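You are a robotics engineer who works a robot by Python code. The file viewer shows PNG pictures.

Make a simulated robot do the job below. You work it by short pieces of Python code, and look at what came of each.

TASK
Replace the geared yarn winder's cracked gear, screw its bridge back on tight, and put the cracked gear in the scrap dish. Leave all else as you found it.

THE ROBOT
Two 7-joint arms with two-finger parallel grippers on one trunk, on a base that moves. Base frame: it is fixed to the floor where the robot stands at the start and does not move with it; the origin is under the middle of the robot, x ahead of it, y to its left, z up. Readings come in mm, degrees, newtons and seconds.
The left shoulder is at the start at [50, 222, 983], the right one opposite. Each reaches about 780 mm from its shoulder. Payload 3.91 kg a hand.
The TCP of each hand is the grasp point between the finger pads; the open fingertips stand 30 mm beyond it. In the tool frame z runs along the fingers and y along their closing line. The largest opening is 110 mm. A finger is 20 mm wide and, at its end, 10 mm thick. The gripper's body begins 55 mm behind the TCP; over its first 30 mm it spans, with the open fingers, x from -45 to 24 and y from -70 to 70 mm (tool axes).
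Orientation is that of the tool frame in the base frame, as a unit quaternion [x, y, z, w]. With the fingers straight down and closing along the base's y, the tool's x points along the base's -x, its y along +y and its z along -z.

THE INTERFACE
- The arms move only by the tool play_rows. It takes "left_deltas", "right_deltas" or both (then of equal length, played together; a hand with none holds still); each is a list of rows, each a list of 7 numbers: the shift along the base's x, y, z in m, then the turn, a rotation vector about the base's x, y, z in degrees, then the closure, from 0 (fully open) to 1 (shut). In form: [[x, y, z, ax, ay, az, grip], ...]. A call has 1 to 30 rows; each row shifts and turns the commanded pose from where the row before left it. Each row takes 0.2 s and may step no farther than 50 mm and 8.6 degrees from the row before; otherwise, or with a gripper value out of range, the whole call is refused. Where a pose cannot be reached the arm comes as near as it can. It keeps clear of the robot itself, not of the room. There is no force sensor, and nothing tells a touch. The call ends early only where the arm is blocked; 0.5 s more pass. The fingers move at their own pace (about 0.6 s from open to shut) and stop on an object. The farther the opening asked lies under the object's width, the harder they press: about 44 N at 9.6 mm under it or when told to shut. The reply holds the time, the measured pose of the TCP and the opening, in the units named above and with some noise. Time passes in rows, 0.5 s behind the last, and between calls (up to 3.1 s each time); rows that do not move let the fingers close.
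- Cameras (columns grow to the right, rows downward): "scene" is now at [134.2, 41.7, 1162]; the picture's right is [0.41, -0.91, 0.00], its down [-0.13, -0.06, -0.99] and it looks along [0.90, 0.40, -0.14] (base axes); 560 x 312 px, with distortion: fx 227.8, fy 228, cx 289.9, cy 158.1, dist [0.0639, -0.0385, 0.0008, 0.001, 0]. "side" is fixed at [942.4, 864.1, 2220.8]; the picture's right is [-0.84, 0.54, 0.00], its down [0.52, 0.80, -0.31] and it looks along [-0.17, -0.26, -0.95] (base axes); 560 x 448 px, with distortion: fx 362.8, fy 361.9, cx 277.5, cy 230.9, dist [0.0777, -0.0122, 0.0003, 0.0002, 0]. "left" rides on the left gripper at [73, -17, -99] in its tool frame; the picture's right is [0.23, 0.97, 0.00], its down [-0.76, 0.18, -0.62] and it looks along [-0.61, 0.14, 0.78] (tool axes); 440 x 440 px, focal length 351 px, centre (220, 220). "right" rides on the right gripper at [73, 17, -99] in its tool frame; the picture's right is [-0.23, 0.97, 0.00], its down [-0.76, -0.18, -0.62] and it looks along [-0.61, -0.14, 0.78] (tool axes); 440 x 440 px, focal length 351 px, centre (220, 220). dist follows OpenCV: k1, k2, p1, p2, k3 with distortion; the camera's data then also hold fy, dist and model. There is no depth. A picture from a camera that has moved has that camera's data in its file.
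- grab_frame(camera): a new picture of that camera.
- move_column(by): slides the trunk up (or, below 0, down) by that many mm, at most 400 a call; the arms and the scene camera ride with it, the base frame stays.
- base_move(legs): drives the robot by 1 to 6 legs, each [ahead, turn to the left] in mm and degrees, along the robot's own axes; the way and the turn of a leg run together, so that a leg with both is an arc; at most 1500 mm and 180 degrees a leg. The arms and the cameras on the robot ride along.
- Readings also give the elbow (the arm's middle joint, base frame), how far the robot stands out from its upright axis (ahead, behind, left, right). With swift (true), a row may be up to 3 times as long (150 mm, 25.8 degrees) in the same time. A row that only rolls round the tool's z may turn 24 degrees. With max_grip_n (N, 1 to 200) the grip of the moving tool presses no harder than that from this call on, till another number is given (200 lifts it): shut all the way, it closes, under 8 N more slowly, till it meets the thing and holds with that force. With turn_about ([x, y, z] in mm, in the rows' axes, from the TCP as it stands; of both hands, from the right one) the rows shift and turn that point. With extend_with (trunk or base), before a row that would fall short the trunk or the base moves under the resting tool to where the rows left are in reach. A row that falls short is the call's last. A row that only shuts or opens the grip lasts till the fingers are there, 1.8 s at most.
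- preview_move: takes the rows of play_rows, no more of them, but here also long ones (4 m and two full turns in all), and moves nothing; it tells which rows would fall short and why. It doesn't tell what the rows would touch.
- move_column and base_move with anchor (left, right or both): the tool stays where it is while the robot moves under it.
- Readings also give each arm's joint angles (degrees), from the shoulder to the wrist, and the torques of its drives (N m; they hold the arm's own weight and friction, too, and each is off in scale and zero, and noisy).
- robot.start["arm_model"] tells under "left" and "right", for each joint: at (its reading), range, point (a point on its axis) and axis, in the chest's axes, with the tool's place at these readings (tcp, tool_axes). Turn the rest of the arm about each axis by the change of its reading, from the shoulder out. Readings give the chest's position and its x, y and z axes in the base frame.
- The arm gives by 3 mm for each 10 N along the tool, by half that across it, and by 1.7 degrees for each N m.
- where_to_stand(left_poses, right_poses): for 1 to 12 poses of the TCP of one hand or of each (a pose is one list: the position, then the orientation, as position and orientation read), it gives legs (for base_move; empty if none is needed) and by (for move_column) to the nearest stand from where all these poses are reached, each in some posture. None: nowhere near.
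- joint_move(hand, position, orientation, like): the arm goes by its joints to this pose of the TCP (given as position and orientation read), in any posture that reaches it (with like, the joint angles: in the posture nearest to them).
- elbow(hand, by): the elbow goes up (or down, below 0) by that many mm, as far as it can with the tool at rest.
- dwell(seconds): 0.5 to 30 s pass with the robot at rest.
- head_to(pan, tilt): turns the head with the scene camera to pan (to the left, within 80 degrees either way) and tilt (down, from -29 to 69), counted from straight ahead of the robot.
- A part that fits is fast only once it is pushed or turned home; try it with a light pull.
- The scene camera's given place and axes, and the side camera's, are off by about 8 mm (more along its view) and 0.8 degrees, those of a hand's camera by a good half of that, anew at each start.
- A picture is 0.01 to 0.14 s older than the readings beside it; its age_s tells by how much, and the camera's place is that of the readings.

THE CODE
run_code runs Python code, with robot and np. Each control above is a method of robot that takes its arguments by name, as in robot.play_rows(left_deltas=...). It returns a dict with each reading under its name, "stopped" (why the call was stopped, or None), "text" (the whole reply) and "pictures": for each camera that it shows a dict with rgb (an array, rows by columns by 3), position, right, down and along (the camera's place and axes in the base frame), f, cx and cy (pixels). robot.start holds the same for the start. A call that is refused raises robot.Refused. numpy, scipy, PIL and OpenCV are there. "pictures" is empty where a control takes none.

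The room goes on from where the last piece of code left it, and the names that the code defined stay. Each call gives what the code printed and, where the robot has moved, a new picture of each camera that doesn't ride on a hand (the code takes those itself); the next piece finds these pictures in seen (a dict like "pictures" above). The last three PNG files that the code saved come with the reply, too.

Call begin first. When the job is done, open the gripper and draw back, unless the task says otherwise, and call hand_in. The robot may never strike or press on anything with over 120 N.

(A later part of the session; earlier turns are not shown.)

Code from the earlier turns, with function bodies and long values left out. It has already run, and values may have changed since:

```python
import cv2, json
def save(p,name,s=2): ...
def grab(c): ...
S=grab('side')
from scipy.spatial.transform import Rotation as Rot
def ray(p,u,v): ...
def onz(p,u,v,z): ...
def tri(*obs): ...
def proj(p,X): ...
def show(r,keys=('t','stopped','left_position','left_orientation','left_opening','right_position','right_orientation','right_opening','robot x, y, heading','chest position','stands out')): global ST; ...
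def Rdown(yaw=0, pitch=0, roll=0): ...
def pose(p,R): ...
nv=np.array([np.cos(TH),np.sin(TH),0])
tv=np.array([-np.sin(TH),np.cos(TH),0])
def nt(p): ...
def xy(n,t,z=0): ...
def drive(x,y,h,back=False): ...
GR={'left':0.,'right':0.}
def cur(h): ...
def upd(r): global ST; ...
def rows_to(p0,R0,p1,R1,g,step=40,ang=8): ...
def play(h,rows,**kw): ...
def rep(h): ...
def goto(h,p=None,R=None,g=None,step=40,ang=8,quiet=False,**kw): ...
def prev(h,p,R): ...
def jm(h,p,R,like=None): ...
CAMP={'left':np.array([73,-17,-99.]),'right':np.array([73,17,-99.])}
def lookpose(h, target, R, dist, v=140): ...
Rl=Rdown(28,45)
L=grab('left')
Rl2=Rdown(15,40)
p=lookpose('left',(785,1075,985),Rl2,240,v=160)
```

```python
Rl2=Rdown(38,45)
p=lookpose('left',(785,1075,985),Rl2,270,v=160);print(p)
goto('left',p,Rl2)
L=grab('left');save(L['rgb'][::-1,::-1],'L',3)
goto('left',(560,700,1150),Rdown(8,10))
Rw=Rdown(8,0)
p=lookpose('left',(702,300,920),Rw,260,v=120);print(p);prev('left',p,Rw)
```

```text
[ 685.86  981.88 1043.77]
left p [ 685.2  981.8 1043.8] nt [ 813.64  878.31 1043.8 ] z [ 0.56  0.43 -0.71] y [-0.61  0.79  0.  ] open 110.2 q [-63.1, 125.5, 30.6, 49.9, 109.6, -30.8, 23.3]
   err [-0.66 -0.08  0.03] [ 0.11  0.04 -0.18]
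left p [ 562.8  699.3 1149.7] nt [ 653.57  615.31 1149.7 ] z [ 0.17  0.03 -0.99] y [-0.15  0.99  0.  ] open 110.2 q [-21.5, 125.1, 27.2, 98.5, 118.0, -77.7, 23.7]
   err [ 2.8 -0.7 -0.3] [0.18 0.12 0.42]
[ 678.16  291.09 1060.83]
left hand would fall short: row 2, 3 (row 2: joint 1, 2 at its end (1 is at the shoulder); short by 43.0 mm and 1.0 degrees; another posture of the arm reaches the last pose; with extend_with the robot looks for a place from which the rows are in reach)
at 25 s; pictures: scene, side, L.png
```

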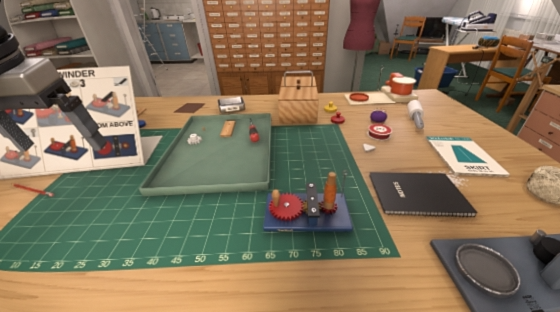

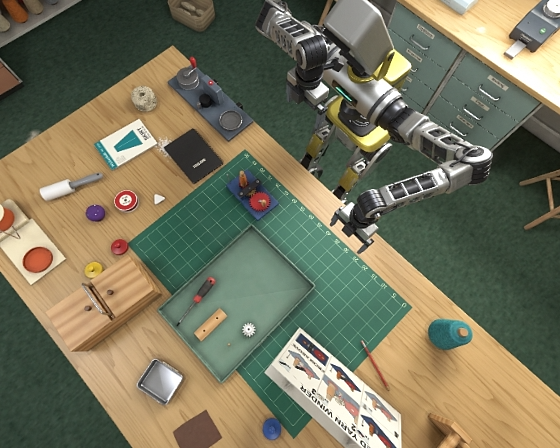

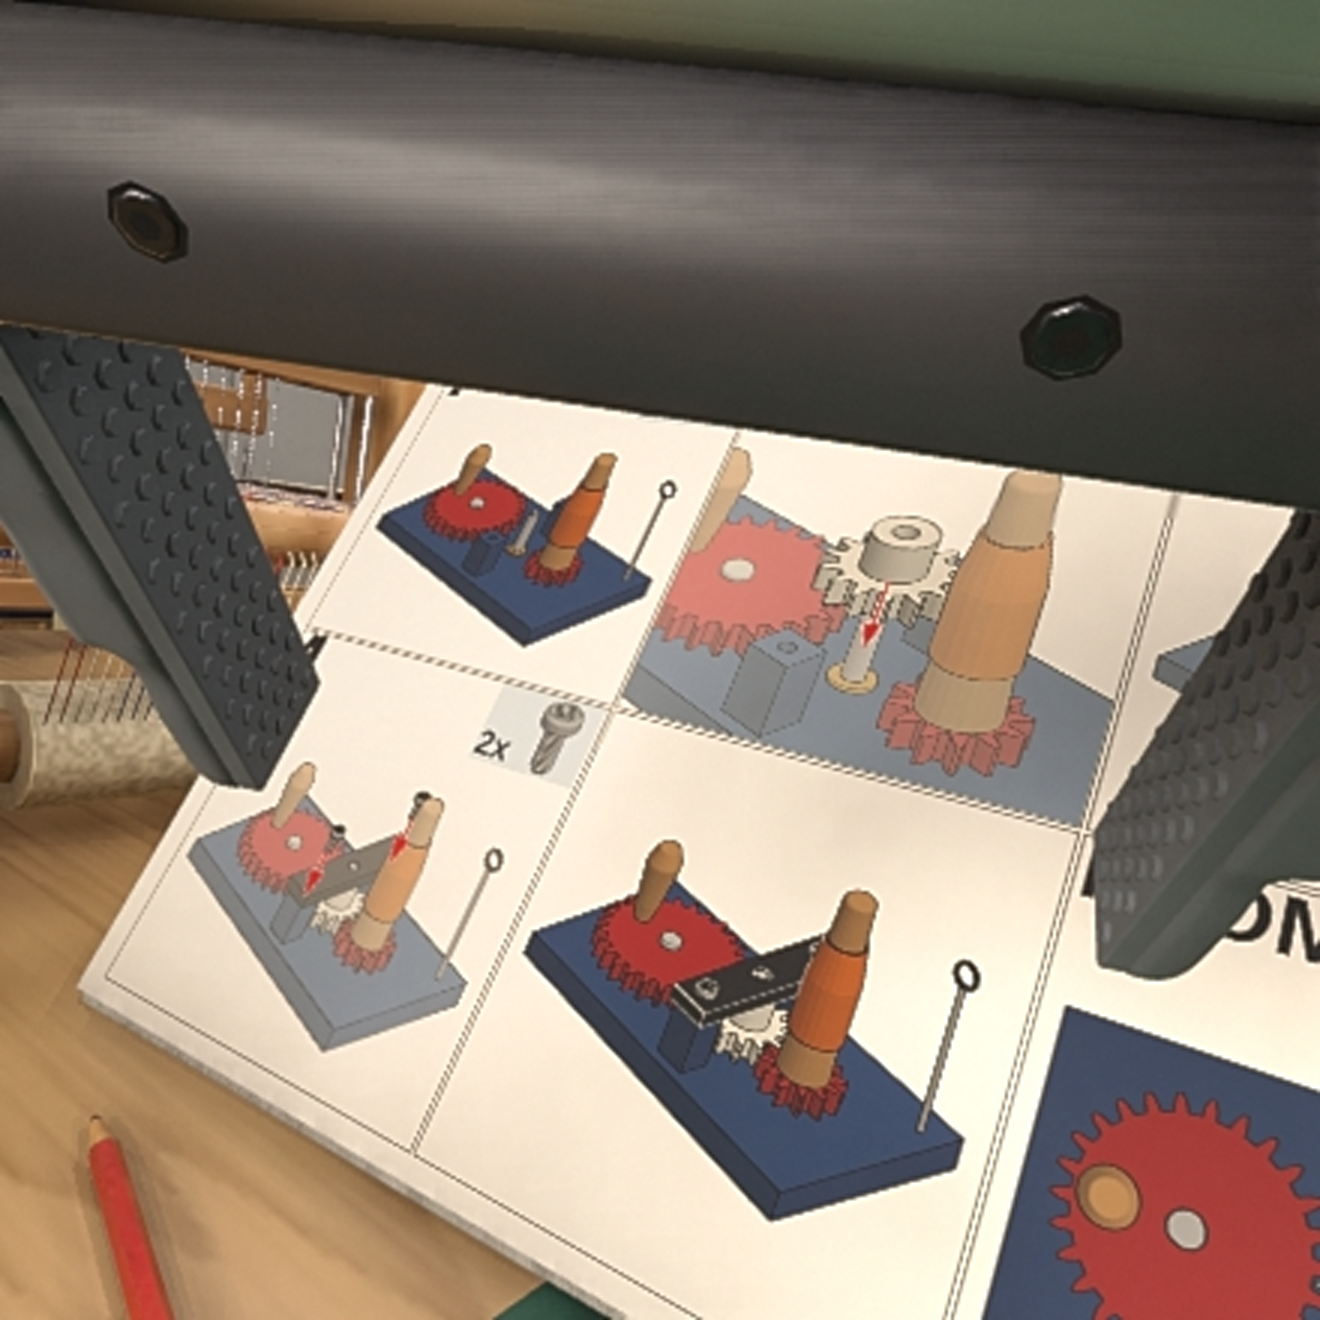

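```python
from scipy.optimize import least_squares
AM=robot.start['arm_model']
def fk(h,q,allp=False):
    m=AM[h];T=np.eye(4);P=[]
    for i in range(7):
        a=np.array(m['axis'][i]);a=a/np.linalg.norm(a);pt=np.array(m['point'][i])
        P.append(T[:3,:3]@pt+T[:3,3])
        Rm=cv2.Rodrigues(a*np.radians(q[i]-m['at'][i]))[0]
        M=np.eye(4);M[:3,:3]=Rm;M[:3,3]=pt-Rm@pt;T=T@M
    p=T[:3,:3]@np.array(m['tcp'])+T[:3,3];Rm=T[:3,:3]@np.array(m['tool_axes']).T
    return (p,Rm,P) if allp else (p,Rm)
def chest(st=None):
    st=st or ST;return np.array(st['chest position']),np.array(st['chest axes']).T
def mkchest(x,y,hd,z): return np.array([x,y,z],float),Rot.from_euler('z',hd,degrees=True).as_matrix()
def fkw(h,q,ch=None):
    c,A=ch or chest();p,Rm,P=fk(h,q,True);return c+A@p,A@Rm,[c+A@x for x in P]
def ik(h,p,R,ch=None,n=12,seed=0,q0=None,margin=3):
    c,A=ch or chest();pl=A.T@(np.array(p,float)-c);Rl=A.T@R.as_matrix()
    rg=np.array(AM[h]['range']);lo=rg[:,0]+margin;hi=rg[:,1]-margin;mid=rg.mean(1);hw=(rg[:,1]-rg[:,0])/2
    rs=np.random.RandomState(seed);out=[]
    def f(q):
        a,b=fk(h,q);e=cv2.Rodrigues(b@Rl.T)[0].ravel()
        return np.r_[a-pl,e*300,(((q-mid)/hw)**3*0.5 if q0 is None else (q-q0)*0.003)]
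    for k in range(n if q0 is None else 1):
        s=least_squares(f,rs.uniform(lo,hi) if q0 is None else np.clip(q0,lo+.01,hi-.01),bounds=(lo,hi),max_nfev=80)
        if np.linalg.norm(s.fun[:6])<1.0 and not any(np.abs(s.x-o).max()<8 for o in out): out.append(s.x)
    out.sort(key=lambda q:np.sum(((q-mid)/hw)**6))
    return out
print(fkw('left',ST['left_joint angles'])[0],cur('left')[0])
for h in('left','right'):
    for q in ik(h,(700,295,1060),Rdown(8,0)): print(h,q.round(),fkw(h,q)[2][3].round())
```

```text
[ 561.7   700.41 1149.16] [ 562.8  699.3 1149.7]
left [ 98.  -6. -89.  49.  95. -95.  56.] [ 493.  494. 1222.]
left [  93.   -6.  -79.   49.   86. -100.   56.] [ 495.  492. 1202.]
left [  99.   -6.  -91.   49.  -82.   94. -124.] [ 492.  494. 1227.]
left [ 106.   -7. -106.   49.  -66.   87. -126.] [ 486.  488. 1257.]
left [  82.  -11.  -54.   49.   57. -112.   52.] [ 492.  470. 1153.]
right [103.  14. -99.  69. 104. -90.  54.] [ 548.   50. 1247.]
right [ 97.  14. -88.  69.  95. -96.  55.] [ 552.   49. 1220.]
right [ 104.   14.  -99.   69.  -76.   89. -126.] [ 547.   50. 1249.]
right [ 110.   12. -110.   69.  -66.   83. -128.] [ 540.   56. 1276.]
right [  89.   13.  -75.   69.  -96.  104. -125.] [ 555.   55. 1183.]
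at 25 s; pictures: none, as the robot has not moved
```

```python
V={}
Rw=Rdown(8,0)
p=lookpose('right',(702,300,920),Rw,260,v=120);print(p)
goto('right',p,Rw)
V['a']=grab('right');save(V['a'],'Ra',2.5)
```

```text
[ 676.63  302.   1060.83]
right p [ 676.8  301.7 1064.2] nt [ 711.84  205.81 1064.2 ] z [ 0. -0. -1.] y [-0.14  0.99 -0.  ] open 110.1 q [110.2, 13.8, -107.3, 75.3, -67.8, 83.8, -122.8]
   err [ 0.17 -0.3   3.37] [-0.11 -0.01 -0.2 ]
at 27 s; pictures: scene, side, Ra.png
```

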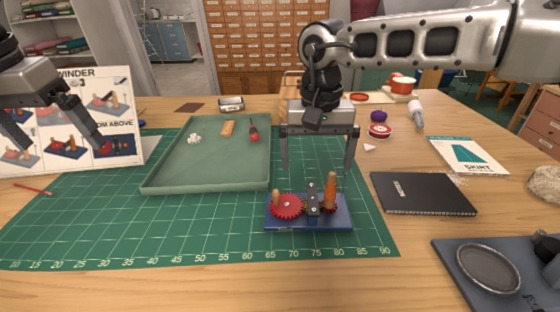

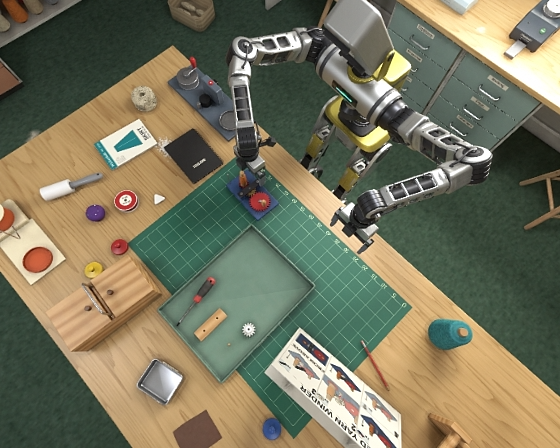

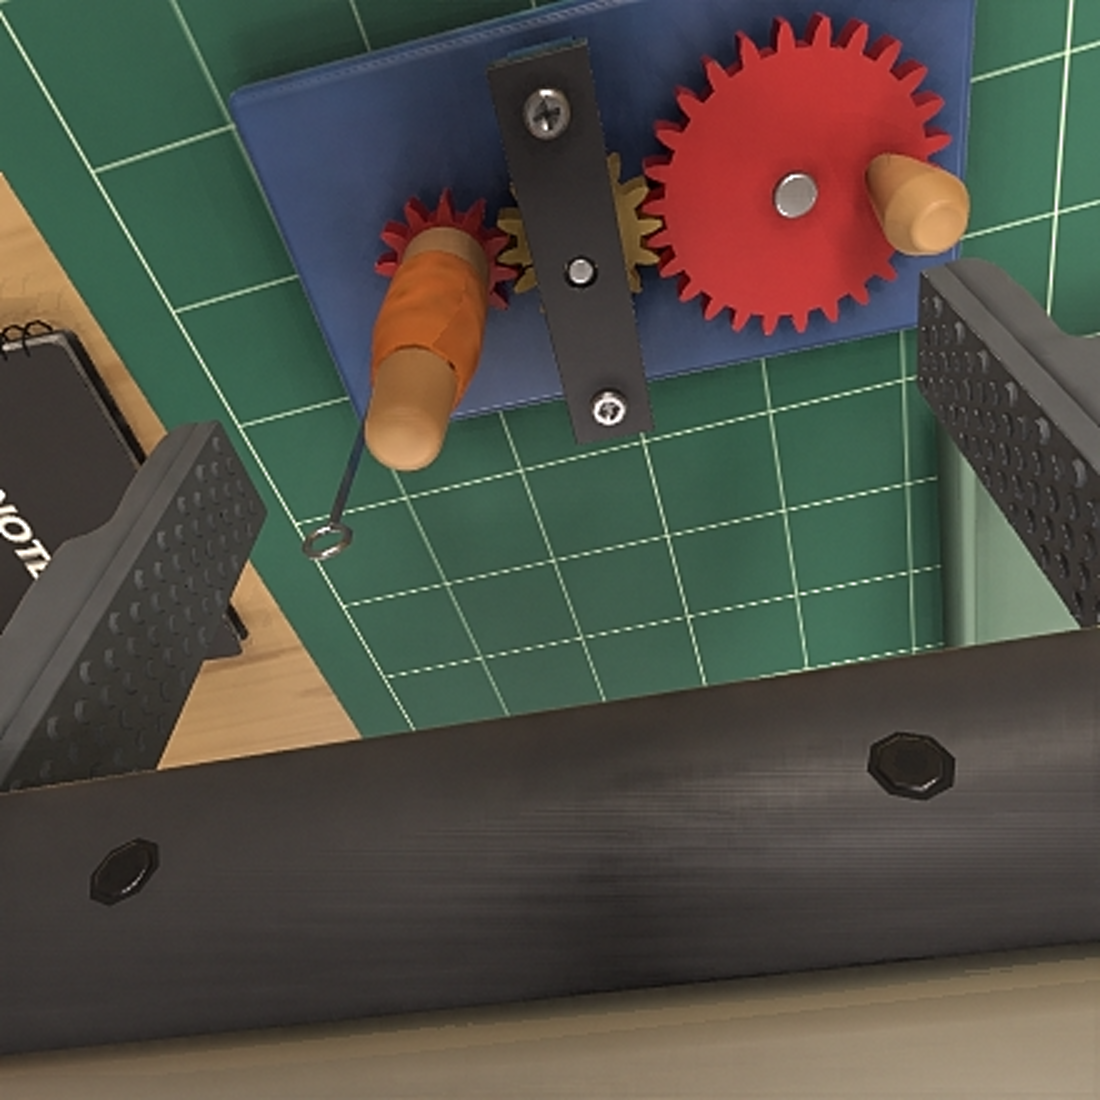

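```python
def snap(h,key=None):
    r=robot.grab_frame(camera=h);p=dict(r['pictures'][h]);p['hand']=h
    if h+'_position' in r: upd(r)
    p['tp'],p['tR']=cur(h);p['q']=ST[h+'_joint angles'];p['base']=ST['robot x, y, heading']
    if key is not None: V[key]=p
    return p
r=robot.grab_frame(camera='right');print(r.keys());print(r['text'])
for i in range(4):
    r=robot.dwell(seconds=0.5);print(r['right_position'],r['right_orientation'],r['robot x, y, heading'],r['chest position'])
upd(r)
snap('right','a')
def rect(p,z,n0,n1,t0,t1,s=2):
    N,T=np.meshgrid(np.arange(n1,n0,-1/s),np.arange(t1,t0,-1/s),indexing='ij')
    X=N[...,None]*nv+T[...,None]*tv+np.array([0,0,z])
    uv=proj(p,X).astype(np.float32)
    return cv2.remap(p['rgb'],uv[...,0],uv[...,1],cv2.INTER_CUBIC)
save(rect(S,880,550,1300,-20,1000,1),'rect',1)
```

```text
dict_keys(['stopped', 'text', 'taken', 'pictures'])
taken
[676.9, 301.6, 1064.0] [-0.068, 0.998, -0.001, 0.0] [176.3, 281.3, 7.6] [176.9, 279.0, 1181.9]
[676.9, 301.6, 1064.1] [-0.068, 0.998, -0.001, 0.0] [176.3, 281.3, 7.6] [176.8, 279.0, 1181.9]
[676.8, 301.6, 1064.1] [-0.068, 0.998, -0.001, 0.0] [176.3, 281.3, 7.6] [176.8, 279.0, 1181.9]
[676.8, 301.6, 1064.1] [-0.068, 0.998, -0.001, 0.0] [176.3, 281.3, 7.6] [176.8, 279.0, 1181.9]
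at 29 s; pictures: scene, side, rect.png
```

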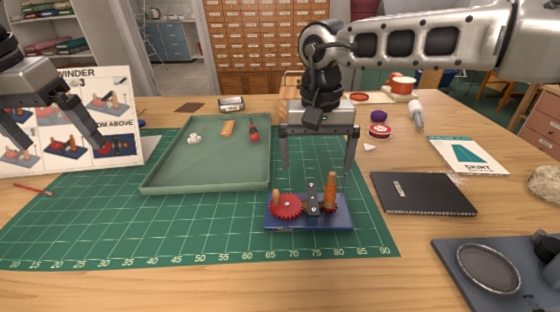

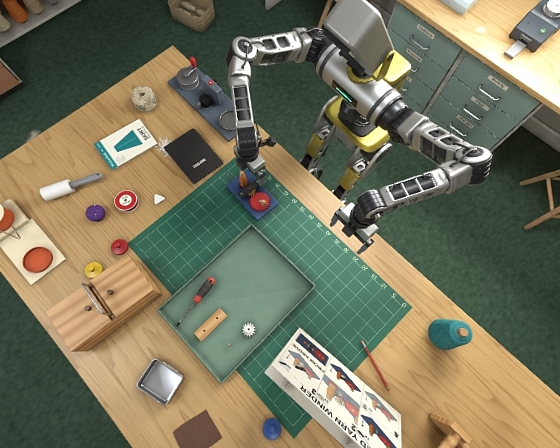

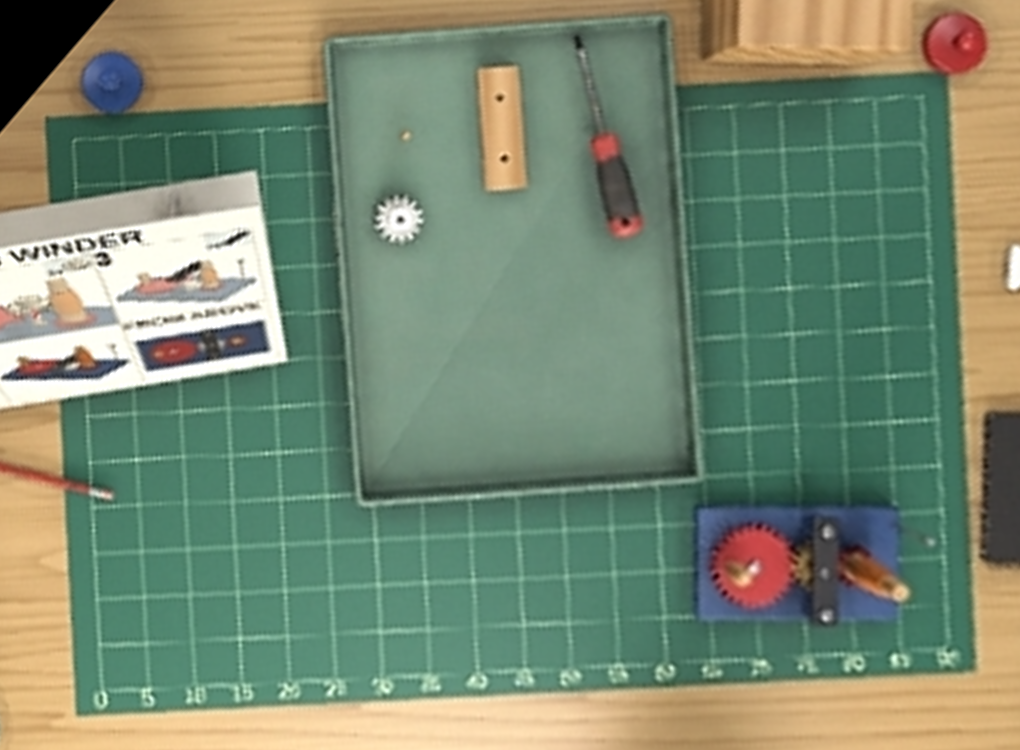

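```python
W0=np.array([703,297,925.])
views=[(8,0,0,250,170),(8,0,-50,260,170),(8,0,-100,260,170),(8,0,-150,260,170),(8,25,0,260,150),(8,-20,0,250,170),(8,0,35,260,170)]
for i,(yw,pt,rl,d,v) in enumerate(views):
    R=Rdown(yw,pt,rl);p=lookpose('right',W0,R,d,v)
    print(i,p,[q.round() for q in ik('right',p,R,q0=np.array(ST['right_joint angles']))])
```

```text
0 [ 651.21  301.38 1041.38] [array([ 109.,   16., -108.,   84.,  -70.,   81., -117.])]
1 [ 662.77  256.55 1050.  ] [array([  96.,   25.,  -87.,   87.,  -85.,   96., -168.])]
2 [ 708.13  240.18 1050.  ] []
3 [ 749.82  264.41 1050.  ] []
4 [ 607.5   293.5  1026.27] [array([ 123.,   17., -121.,  115.,  -95.,   60.,  -83.])]
5 [ 693.66  307.34 1051.7 ] [array([ 105.,   -1., -118.,   41.,  -47.,  100., -143.])]
6 [ 659.2   333.55 1050.  ] [array([ 112.,    9., -111.,   76.,  -65.,   80.,  -85.])]
at 29 s; pictures: none, as the robot has not moved
```

```python
def mosaic(ims,name,s=1.5,cols=3):
    ims=[i['rgb'] if isinstance(i,dict) else i for i in ims]
    while len(ims)%cols: ims.append(np.zeros_like(ims[0]))
    save(np.vstack([np.hstack(ims[i:i+cols]) for i in range(0,len(ims),cols)]),name,s)
views=[(8,0,-40,270,170),(8,0,45,265,170),(8,0,90,265,170),(8,0,135,265,170),(8,0,180,265,170),(8,0,240,265,170)]
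keys=[]
for i,(yw,pt,rl,d,v) in enumerate(views):
    R=Rdown(yw,pt,rl);p=lookpose('right',W0,R,d,v)
    goto('right',p,R);robot.dwell(seconds=0.5);snap('right','r%d'%i);keys.append('r%d'%i)
mosaic([V[k] for k in keys],'M')
```

```text
right p [ 652.6  261.3 1056.3] nt [ 682.32  169.12 1056.3 ] z [-0.  0. -1.] y [-0.75  0.66  0.  ] open 110.1 q [109.6, 23.9, -104.7, 89.3, -71.9, 83.8, -158.5]
   err [ 0.4   0.06 -2.31] [0.21 0.09 0.41]
right p [ 662.7  344.5 1053.5] nt [ 703.76  250.15 1053.5 ] z [ 0. -0. -1.] y [ 0.61  0.8  -0.  ] open 110.1 q [112.0, 6.3, -111.6, 72.4, -63.0, 79.9, -75.5]
   err [-1.88  1.95 -0.81] [-0.15 -0.07 -0.34]
right p [ 707.6  355.  1052.6] nt [ 749.68  254.38 1052.6 ] z [-0.  0. -1.] y [ 0.99  0.14 -0.  ] open 110.1 q [109.8, -1.2, -116.4, 54.2, -57.8, 81.5, -42.1]
   err [-0.44 -1.37 -1.71] [0.15 0.17 0.03]
right p [ 750.3  334.4 1055.2] nt [ 789.14  228.1  1055.2 ] z [ 0.  0. -1.] y [ 0.8 -0.6  0. ] open 110.1 q [107.3, -4.2, -120.5, 39.6, -54.7, 84.5, -7.9]
   err [ 1.75 -1.02  0.89] [ 0.05 -0.1  -0.13]
right p [ 761.6  290.1 1054.3] nt [ 794.24  182.67 1054.3 ] z [ 0. -0. -1.] y [ 0.14 -0.99  0.  ] open 110.1 q [110.0, 1.7, -124.9, 45.2, -51.8, 82.1, 34.0]
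   err [-0.77 -1.86 -0.01] [-0.1  -0.24  0.15]
right p [ 728.8  246.4 1054.9] nt [ 755.75  143.89 1054.9 ] z [-0.01  0.   -1.  ] y [-0.79 -0.62  0.  ] open 110.1 q [116.8, 14.2, -126.0, 67.7, -53.7, 76.3, 100.2]
   err [0.48 3.34 0.59] [0.2  0.41 0.15]
at 43 s; pictures: scene, side, M.png
```

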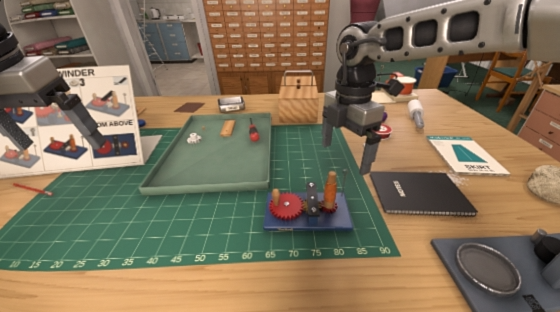

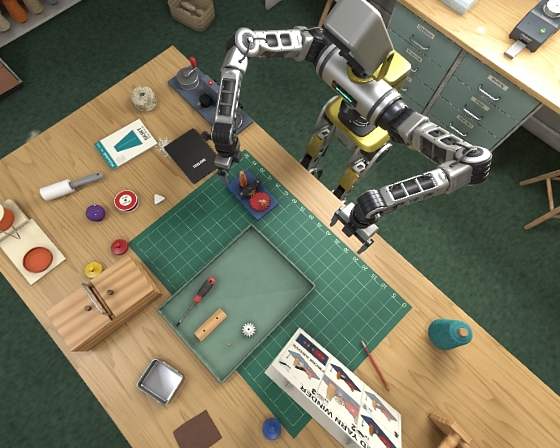

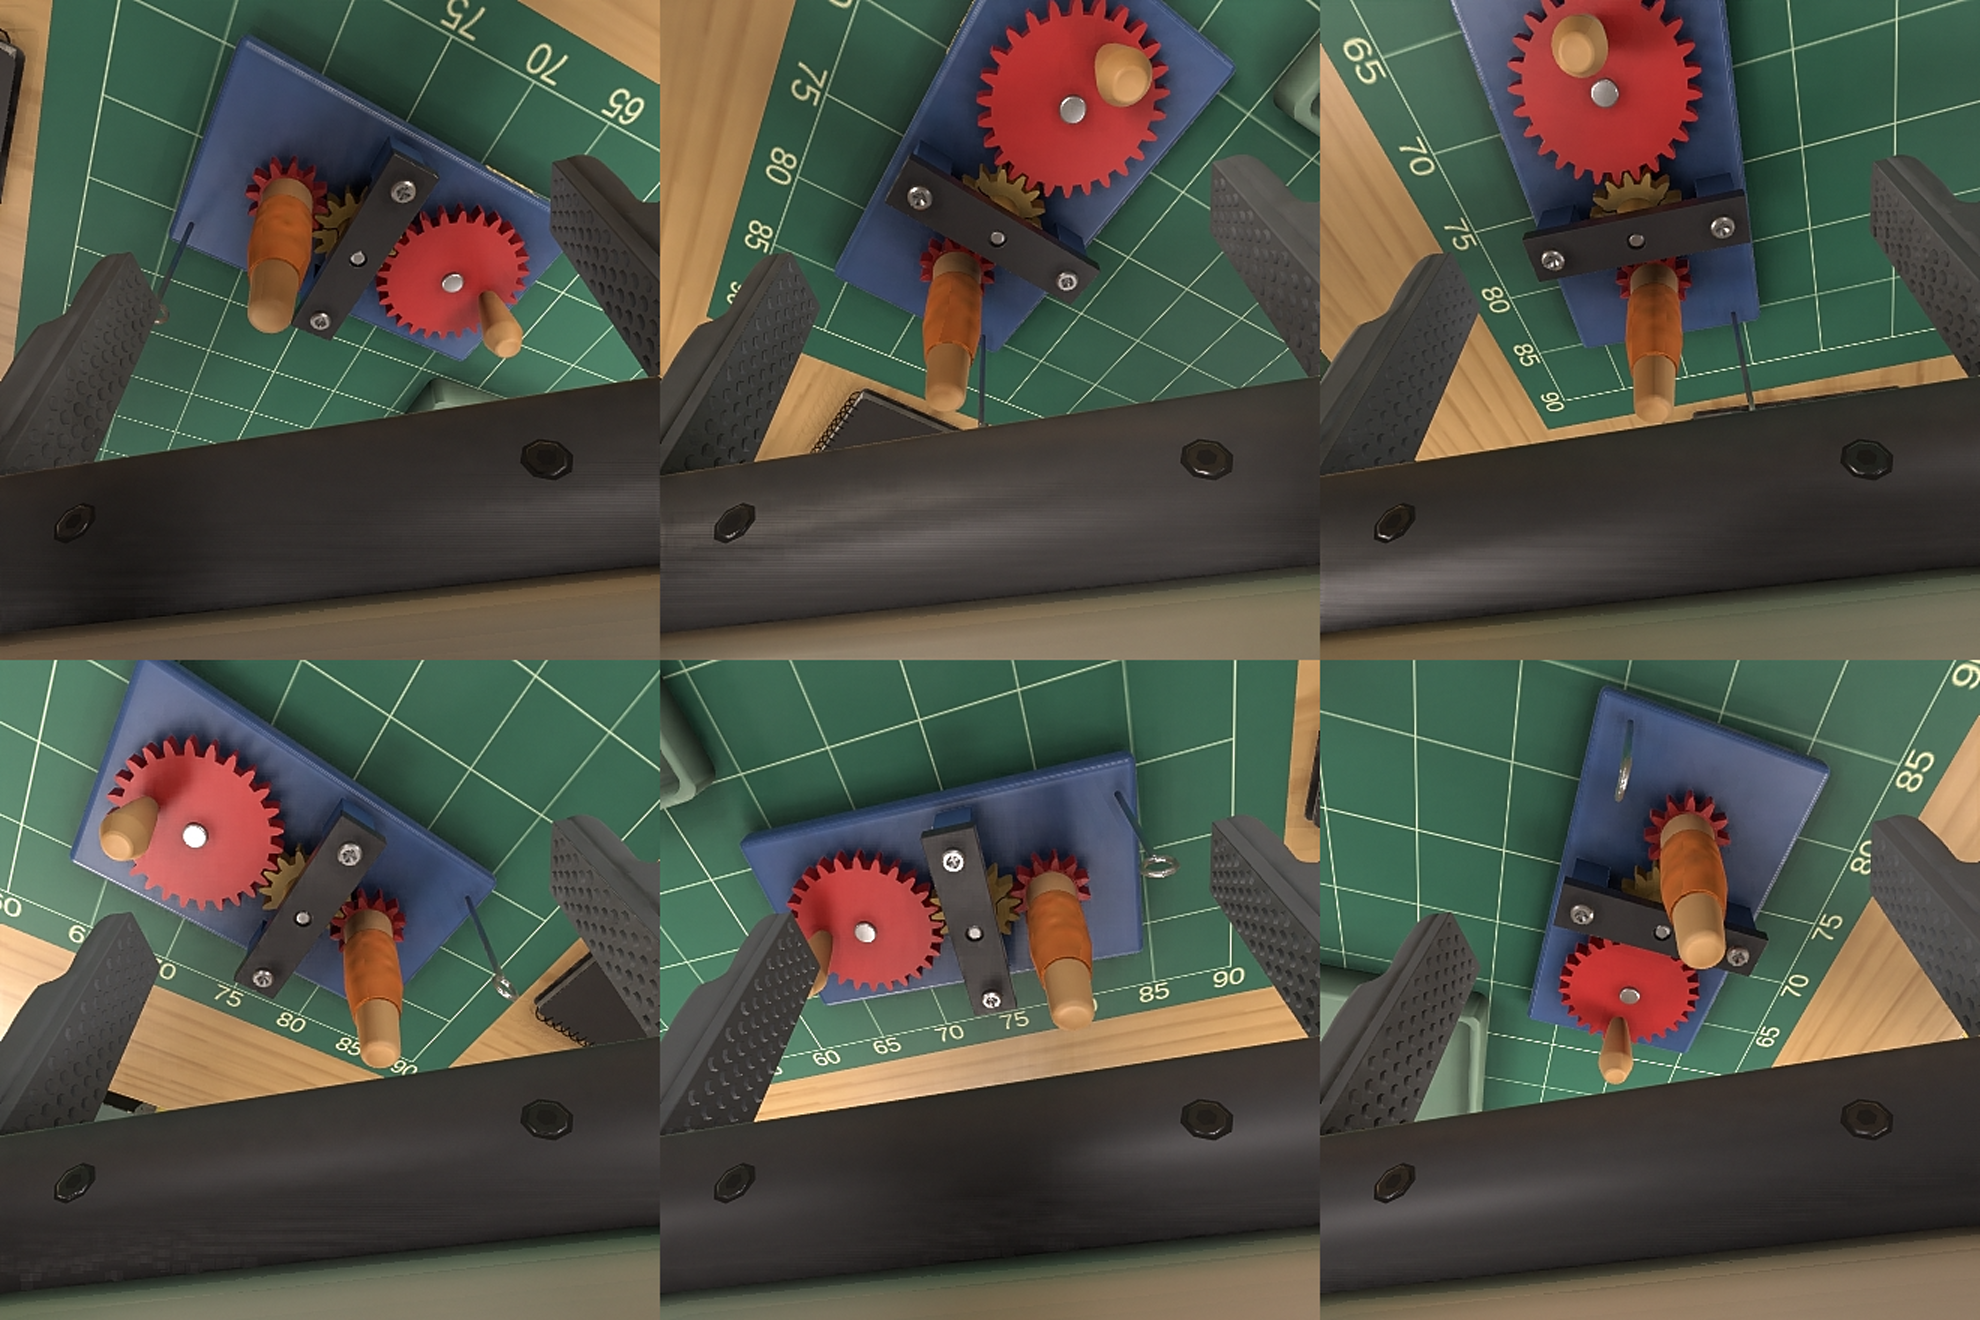

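```python
goto('right',(680,280,1080),Rdown(8,0,120),quiet=True)
goto('right',(620,280,1080),Rdown(8,0,0),quiet=True)
views=[(8,25,0,260,150),(30,40,0,230,150),(70,30,0,270,150),(8,-20,0,250,170),(8,0,0,340,170)]
keys=[]
for i,(yw,pt,rl,d,v) in enumerate(views):
    R=Rdown(yw,pt,rl);p=lookpose('right',W0,R,d,v)
    print(i,p,p+R.apply([0,0,30]),p+R.apply(CAMP['right']),[q.round() for q in ik('right',p,R,q0=np.array(ST['right_joint angles']))])
```

```text
0 [ 607.5   293.5  1026.27] [620.05 295.26 999.08] [ 498.18  295.3  1085.14] [array([ 119.,   20., -116.,  115.,  -98.,   66.,  -84.])]
1 [621.16 257.52 986.43] [637.86 267.16 963.45] [ 509.12  212.46 1015.35] [array([ 117.,   32., -130.,  128., -136.,   49.,  -85.])]
2 [ 654.55  195.61 1023.06] [659.68 209.71 997.08] [ 600.02   95.51 1072.29] []
3 [ 693.66  307.34 1051.7 ] [ 683.5   305.91 1023.51] [ 656.89  319.34 1169.69] [array([ 102.,    0., -109.,   41.,  -55.,  103., -141.])]
4 [ 605.69  305.35 1118.92] [ 605.69  305.35 1088.92] [ 531.04  312.03 1217.92] [array([ 110.,   19.,  -92.,   90.,  -71.,   95., -108.])]
at 50 s; pictures: scene, side
```

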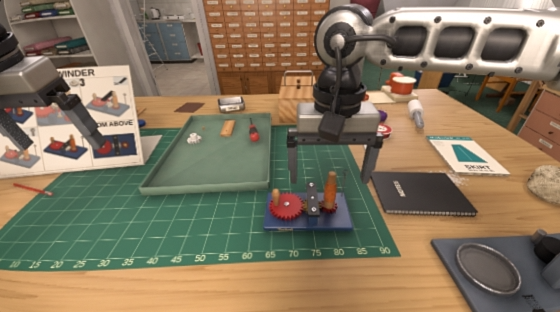

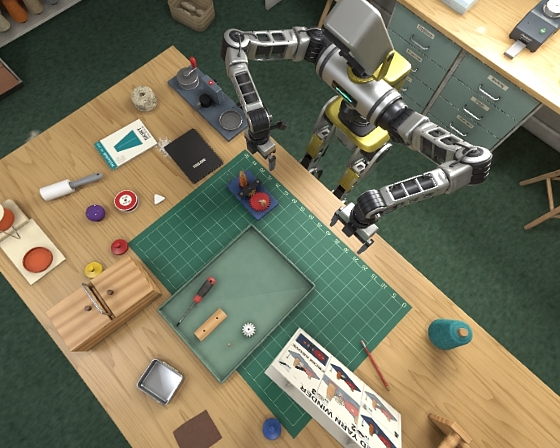

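```python
keys=[]
for i,(yw,pt,rl,d,v) in enumerate([(8,0,0,340,170),(8,25,0,260,150),(25,40,0,230,150),(8,15,0,300,150),(8,-20,0,255,170)]):
    R=Rdown(yw,pt,rl);p=lookpose('right',W0,R,d,v)
    goto('right',p,R);robot.dwell(seconds=0.5);snap('right','s%d'%i);keys.append('s%d'%i)
mosaic([V[k] for k in keys],'M');save(V['s2'],'R',3)
```

```text
right p [ 605.   306.1 1116.8] nt [ 641.33  220.04 1116.8 ] z [-0.  0. -1.] y [-0.14  0.99  0.  ] open 110.1 q [111.0, 18.3, -93.4, 90.2, -69.9, 93.1, -108.5]
   err [-0.69  0.75 -2.12] [0.11 0.12 0.02]
right p [ 608.2  293.2 1024.7] nt [ 642.73  206.82 1024.7 ] z [ 0.42  0.05 -0.9 ] y [-0.14  0.99 -0.01] open 110.1 q [108.9, 22.9, -106.3, 115.0, -103.7, 76.0, -85.6]
   err [ 0.7  -0.3  -1.57] [-0.32 -0.39 -0.09]
right p [618.5 265.8 988.2] nt [649.16 178.27 988.2 ] z [ 0.58  0.27 -0.77] y [-0.43  0.91 -0.  ] open 110.1 q [105.0, 34.4, -116.4, 127.2, -134.1, 62.7, -88.7]
   err [0.47 1.   1.77] [-0.11  0.21  0.17]
right p [ 600.8  297.1 1069.4] nt [ 635.93  211.7  1069.4 ] z [ 0.26  0.04 -0.97] y [-0.13  0.99  0.  ] open 110.1 q [113.9, 22.6, -102.5, 107.6, -84.7, 78.7, -96.2]
   err [ 1.26  0.56 -1.53] [ 0.27 -0.07 -0.33]
right p [ 691.3  308.7 1056.1] nt [ 727.17  210.75 1056.1 ] z [-0.34 -0.05 -0.94] y [-0.15  0.99  0.  ] open 110.1 q [99.4, 1.1, -100.2, 41.8, -62.9, 105.9, -138.9]
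   err [-1.43  0.91 -0.49] [0.17 0.33 0.35]
at 59 s; pictures: scene, side, M.png, R.png
```

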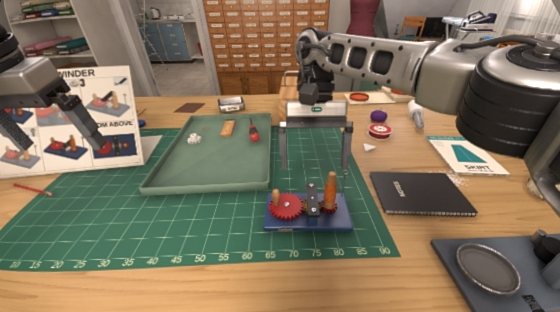

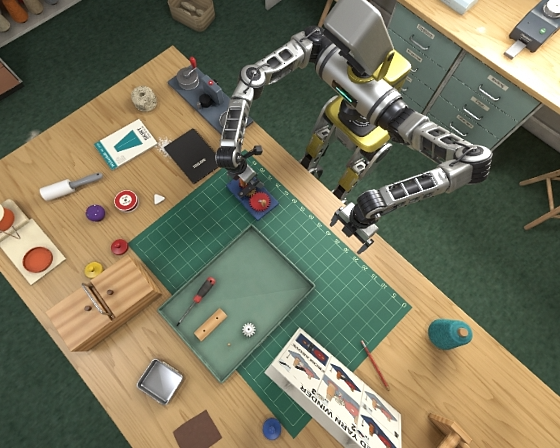

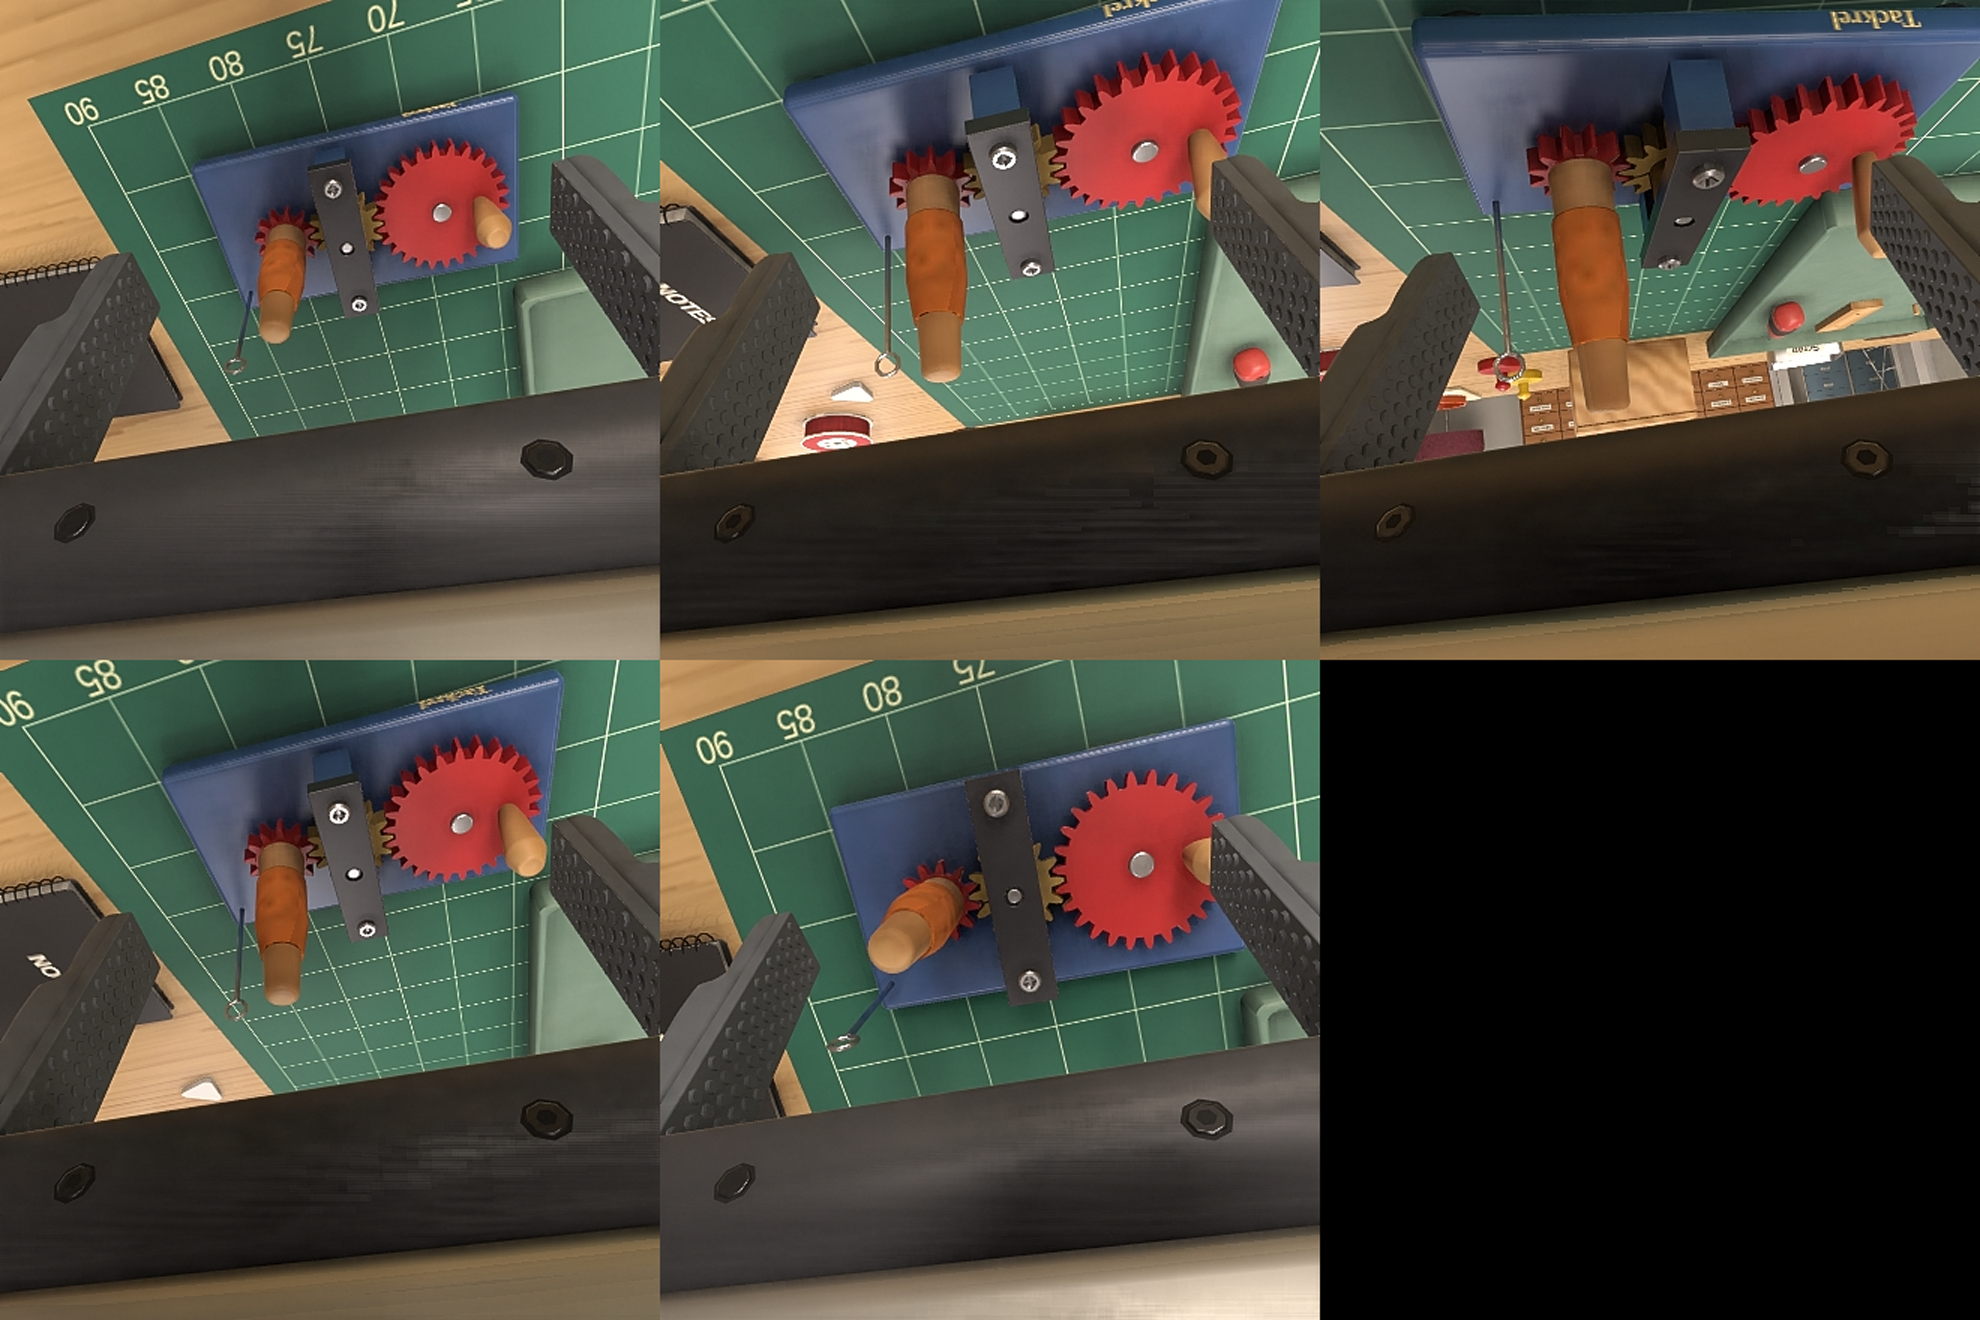

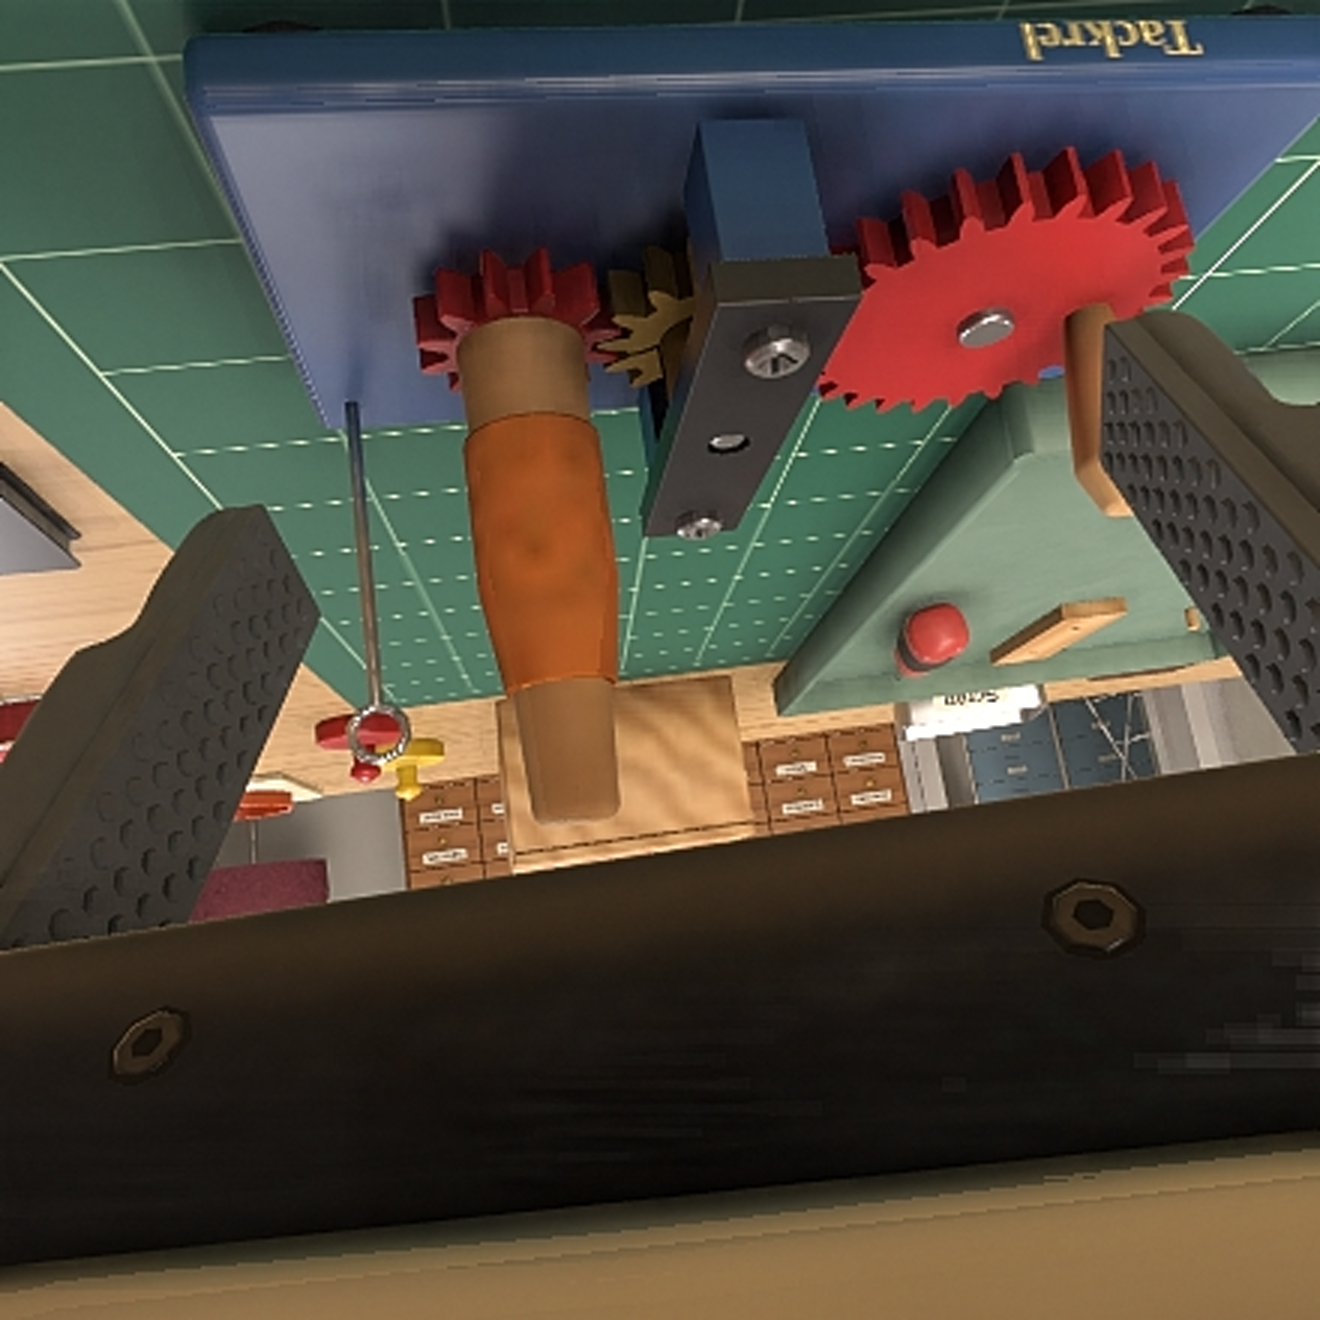

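```python
goto('right',(650,-50,1150),Rdown(8,0,0))
goto('left',(562,700,1230),None)
R=Rdown(8,0,0)
qs=ik('left',(600,480,1150),R);print([q.round() for q in qs])
```

```text
right p [ 648.   -50.7 1151.6] nt [ 634.88 -139.28 1151.6 ] z [ 0. -0. -1.] y [-0.14  0.99 -0.  ] open 110.1 q [121.6, 66.9, -100.5, 91.4, -77.1, 108.3, -154.7]
   err [-2.  -0.7  1.6] [-0.11 -0.01 -0.09]
left p [ 562.9  696.9 1229.3] nt [ 653.34  612.92 1229.3 ] z [ 0.17  0.03 -0.99] y [-0.15  0.99  0.  ] open 110.2 q [-18.2, 131.5, 31.2, 87.7, 125.7, -88.0, 18.9]
   err [ 0.9 -3.1 -0.7] [0. 0. 0.]
[array([115.,  35., -94.,  93., 111., -99.,  59.]), array([ 118.,   35.,  -98.,   93.,  -67.,   97., -122.]), array([ 130.,   32., -115.,   93.,  -57.,   88., -127.]), array([ 100.,   34.,  -73.,   93.,  100., -112.,   63.]), array([ 102.,   34.,  -75.,   93.,  -79.,  110., -118.])]
at 62 s; pictures: scene, side
```

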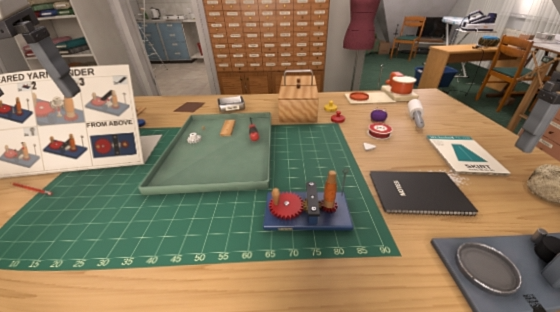

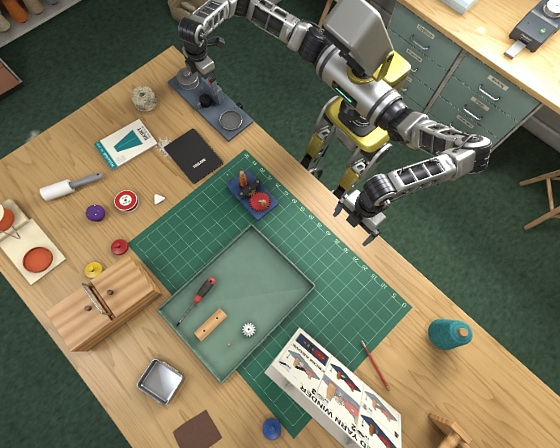

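```python
jm('left',(600,480,1200),Rdown(8,0,0),like=qs[0])
views=[(8,0,0,340,170),(8,25,0,260,150),(-15,35,0,250,150),(8,0,0,265,170),(8,0,50,265,170),(8,0,-50,265,170),(8,0,-100,265,170),(8,0,-150,265,170)]
q=np.array(ST['left_joint angles'])
for i,(yw,pt,rl,d,v) in enumerate(views):
    R=Rdown(yw,pt,rl);p=lookpose('left',W0,R,d,v)
    s=ik('left',p,R,q0=q);print(i,p,[x.round() for x in s])
    if s:q=s[0]
```

```text
left p [ 599.6  479.3 1198.7] nt [ 659.79  392.34 1198.7 ] z [ 0.  0. -1.] y [-0.14  0.99  0.  ] open 110.2 q [116.3, 32.3, -87.6, 86.5, 111.9, -107.2, 58.3]
0 [ 611.76  262.15 1118.92] [array([109.,  -1., -90.,  73., 109., -95.,  75.])]
1 [ 610.23  274.04 1026.27] [array([103.,   4., -99.,  99.,  77., -82.,  97.])]
2 [ 601.77  315.02 1003.52] [array([ 108.,   17., -112.,  117.,   61.,  -62.,   89.])]
3 [ 647.31  275.79 1054.31] [array([ 107.,   -2., -102.,   68.,  110.,  -85.,   68.])]
4 [ 650.96  326.02 1054.31] [array([100.,   8., -93.,  75., 100., -91.,  17.])]
5 [ 683.45  240.71 1054.31] [array([101., -14., -96.,  45., 103., -92., 109.])]
6 [ 733.56  245.84 1054.31] []
7 [ 761.83  287.52 1054.31] []
at 67 s; pictures: scene, side
```

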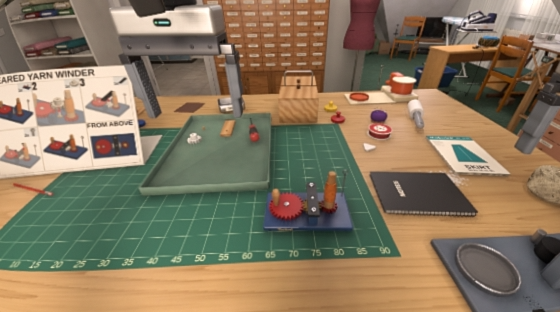

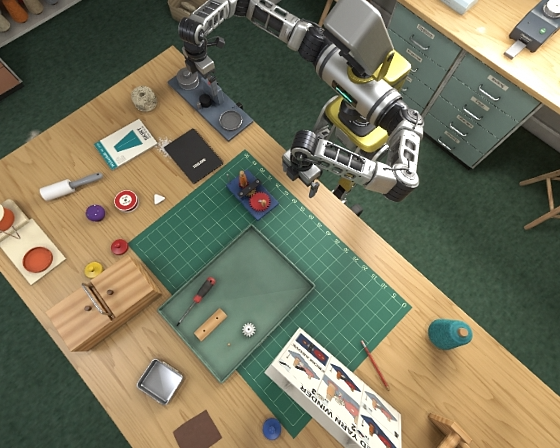

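```python
W1=np.array([690,360,900.])
views=[(8,0,0,340,170,W0),(8,25,0,260,150,W0),(-15,35,0,250,150,W0),(8,0,0,280,170,W0),(8,0,50,270,170,W0),(8,0,100,300,170,W1),(8,0,150,300,170,W1),(8,0,200,300,170,W1),(8,0,100,300,170,W1),(8,0,-50,300,170,W1)]
keys=[]
for i,(yw,pt,rl,d,v,T) in enumerate(views):
    R=Rdown(yw,pt,rl);p=lookpose('left',T,R,d,v)
    goto('left',p,R);robot.dwell(seconds=0.5);snap('left','l%d'%i);keys.append('l%d'%i)
mosaic([V[k] for k in keys],'M',1.1,4)
```

```text
left p [ 611.4  259.1 1123. ] nt [ 641.21  172.61 1123.  ] z [-0. -0. -1.] y [-0.14  0.99  0.  ] open 110.2 q [112.3, -2.0, -94.1, 71.3, 112.7, -92.7, 73.3]
   err [-0.36 -3.05  4.08] [-0.01  0.11  0.02]
left p [ 613.   278.6 1023.1] nt [ 645.47  191.7  1023.1 ] z [ 0.42  0.06 -0.91] y [-0.14  0.99 -0.  ] open 110.2 q [111.6, 2.2, -108.5, 98.9, 83.5, -72.2, 98.6]
   err [ 2.77  4.56 -3.17] [-0.17 -0.02  0.18]
left p [ 599.7  313.2 1004. ] nt [ 637.06  227.8  1004.  ] z [ 0.56 -0.15 -0.82] y [0.27 0.96 0.  ] open 110.2 q [112.2, 15.0, -115.4, 117.4, 61.7, -58.6, 91.6]
   err [-2.07 -1.82  0.48] [ 0.12 -0.24 -0.37]
left p [ 640.5  273.3 1065.9] nt [ 671.98  182.67 1065.9 ] z [-0.01  0.   -1.  ] y [-0.14  0.99  0.  ] open 110.2 q [108.7, -2.2, -102.5, 68.5, 112.6, -85.6, 68.0]
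   err [ 0.3   0.24 -1.33] [0.2  0.47 0.15]
left p [ 648.   328.8 1059.7] nt [ 687.04  236.62 1059.7 ] z [ 0. -0. -1.] y [ 0.67  0.74 -0.  ] open 110.2 q [105.6, 7.5, -99.9, 75.1, 107.1, -86.5, 15.9]
   err [-0.74  1.54  1.09] [-0.25 -0.02 -0.31]
left p [ 675.8  434.8 1060.6] nt [ 729.15  337.79 1060.6 ] z [-0. -0. -1.] y [ 1.   -0.03  0.  ] open 110.2 q [103.3, 20.8, -97.6, 75.2, 102.8, -90.4, -45.9]
   err [ 0.41 -1.17  1.14] [-0.16  0.    0.22]
left p [ 739.8  416.6 1059.4] nt [ 790.04  310.96 1059.4 ] z [-0. -0. -1.] y [ 0.62 -0.79 -0.  ] open 110.2 q [100.6, 6.3, -97.0, 47.1, 101.9, -93.0, -109.2]
   err [ 1.   -3.42 -0.06] [-0.07  0.22  0.07]
left p [ 764.7  365.6 1058.1] nt [ 807.69  257.03 1058.1 ] z [ 0.01 -0.   -1.  ] y [-0.2  -0.98 -0.  ] open 110.2 q [93.0, -15.5, -59.5, 14.1, 61.5, -99.3, -171.3]
   err [-2.65  4.41 -1.36] [-0.05 -0.46  0.52]
left p [ 675.6  434.7 1059.4] nt [ 728.94  337.72 1059.4 ] z [ 0. -0. -1.] y [ 1.   -0.04  0.  ] open 110.2 q [86.8, 19.9, -72.5, 75.9, 83.0, -104.8, -45.5]
   err [ 0.21 -1.27 -0.06] [-0.24 -0.08 -0.43]
left p [ 665.7  286.7 1061.5] nt [ 698.79  192.48 1061.5 ] z [-0.  0. -1.] y [-0.85  0.53  0.  ] open 110.2 q [88.6, -2.9, -73.9, 63.0, 81.3, -103.8, 114.9]
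   err [ 1.03 -0.21  2.04] [ 0.1   0.06 -0.1 ]
at 93 s; pictures: scene, side, M.png
```

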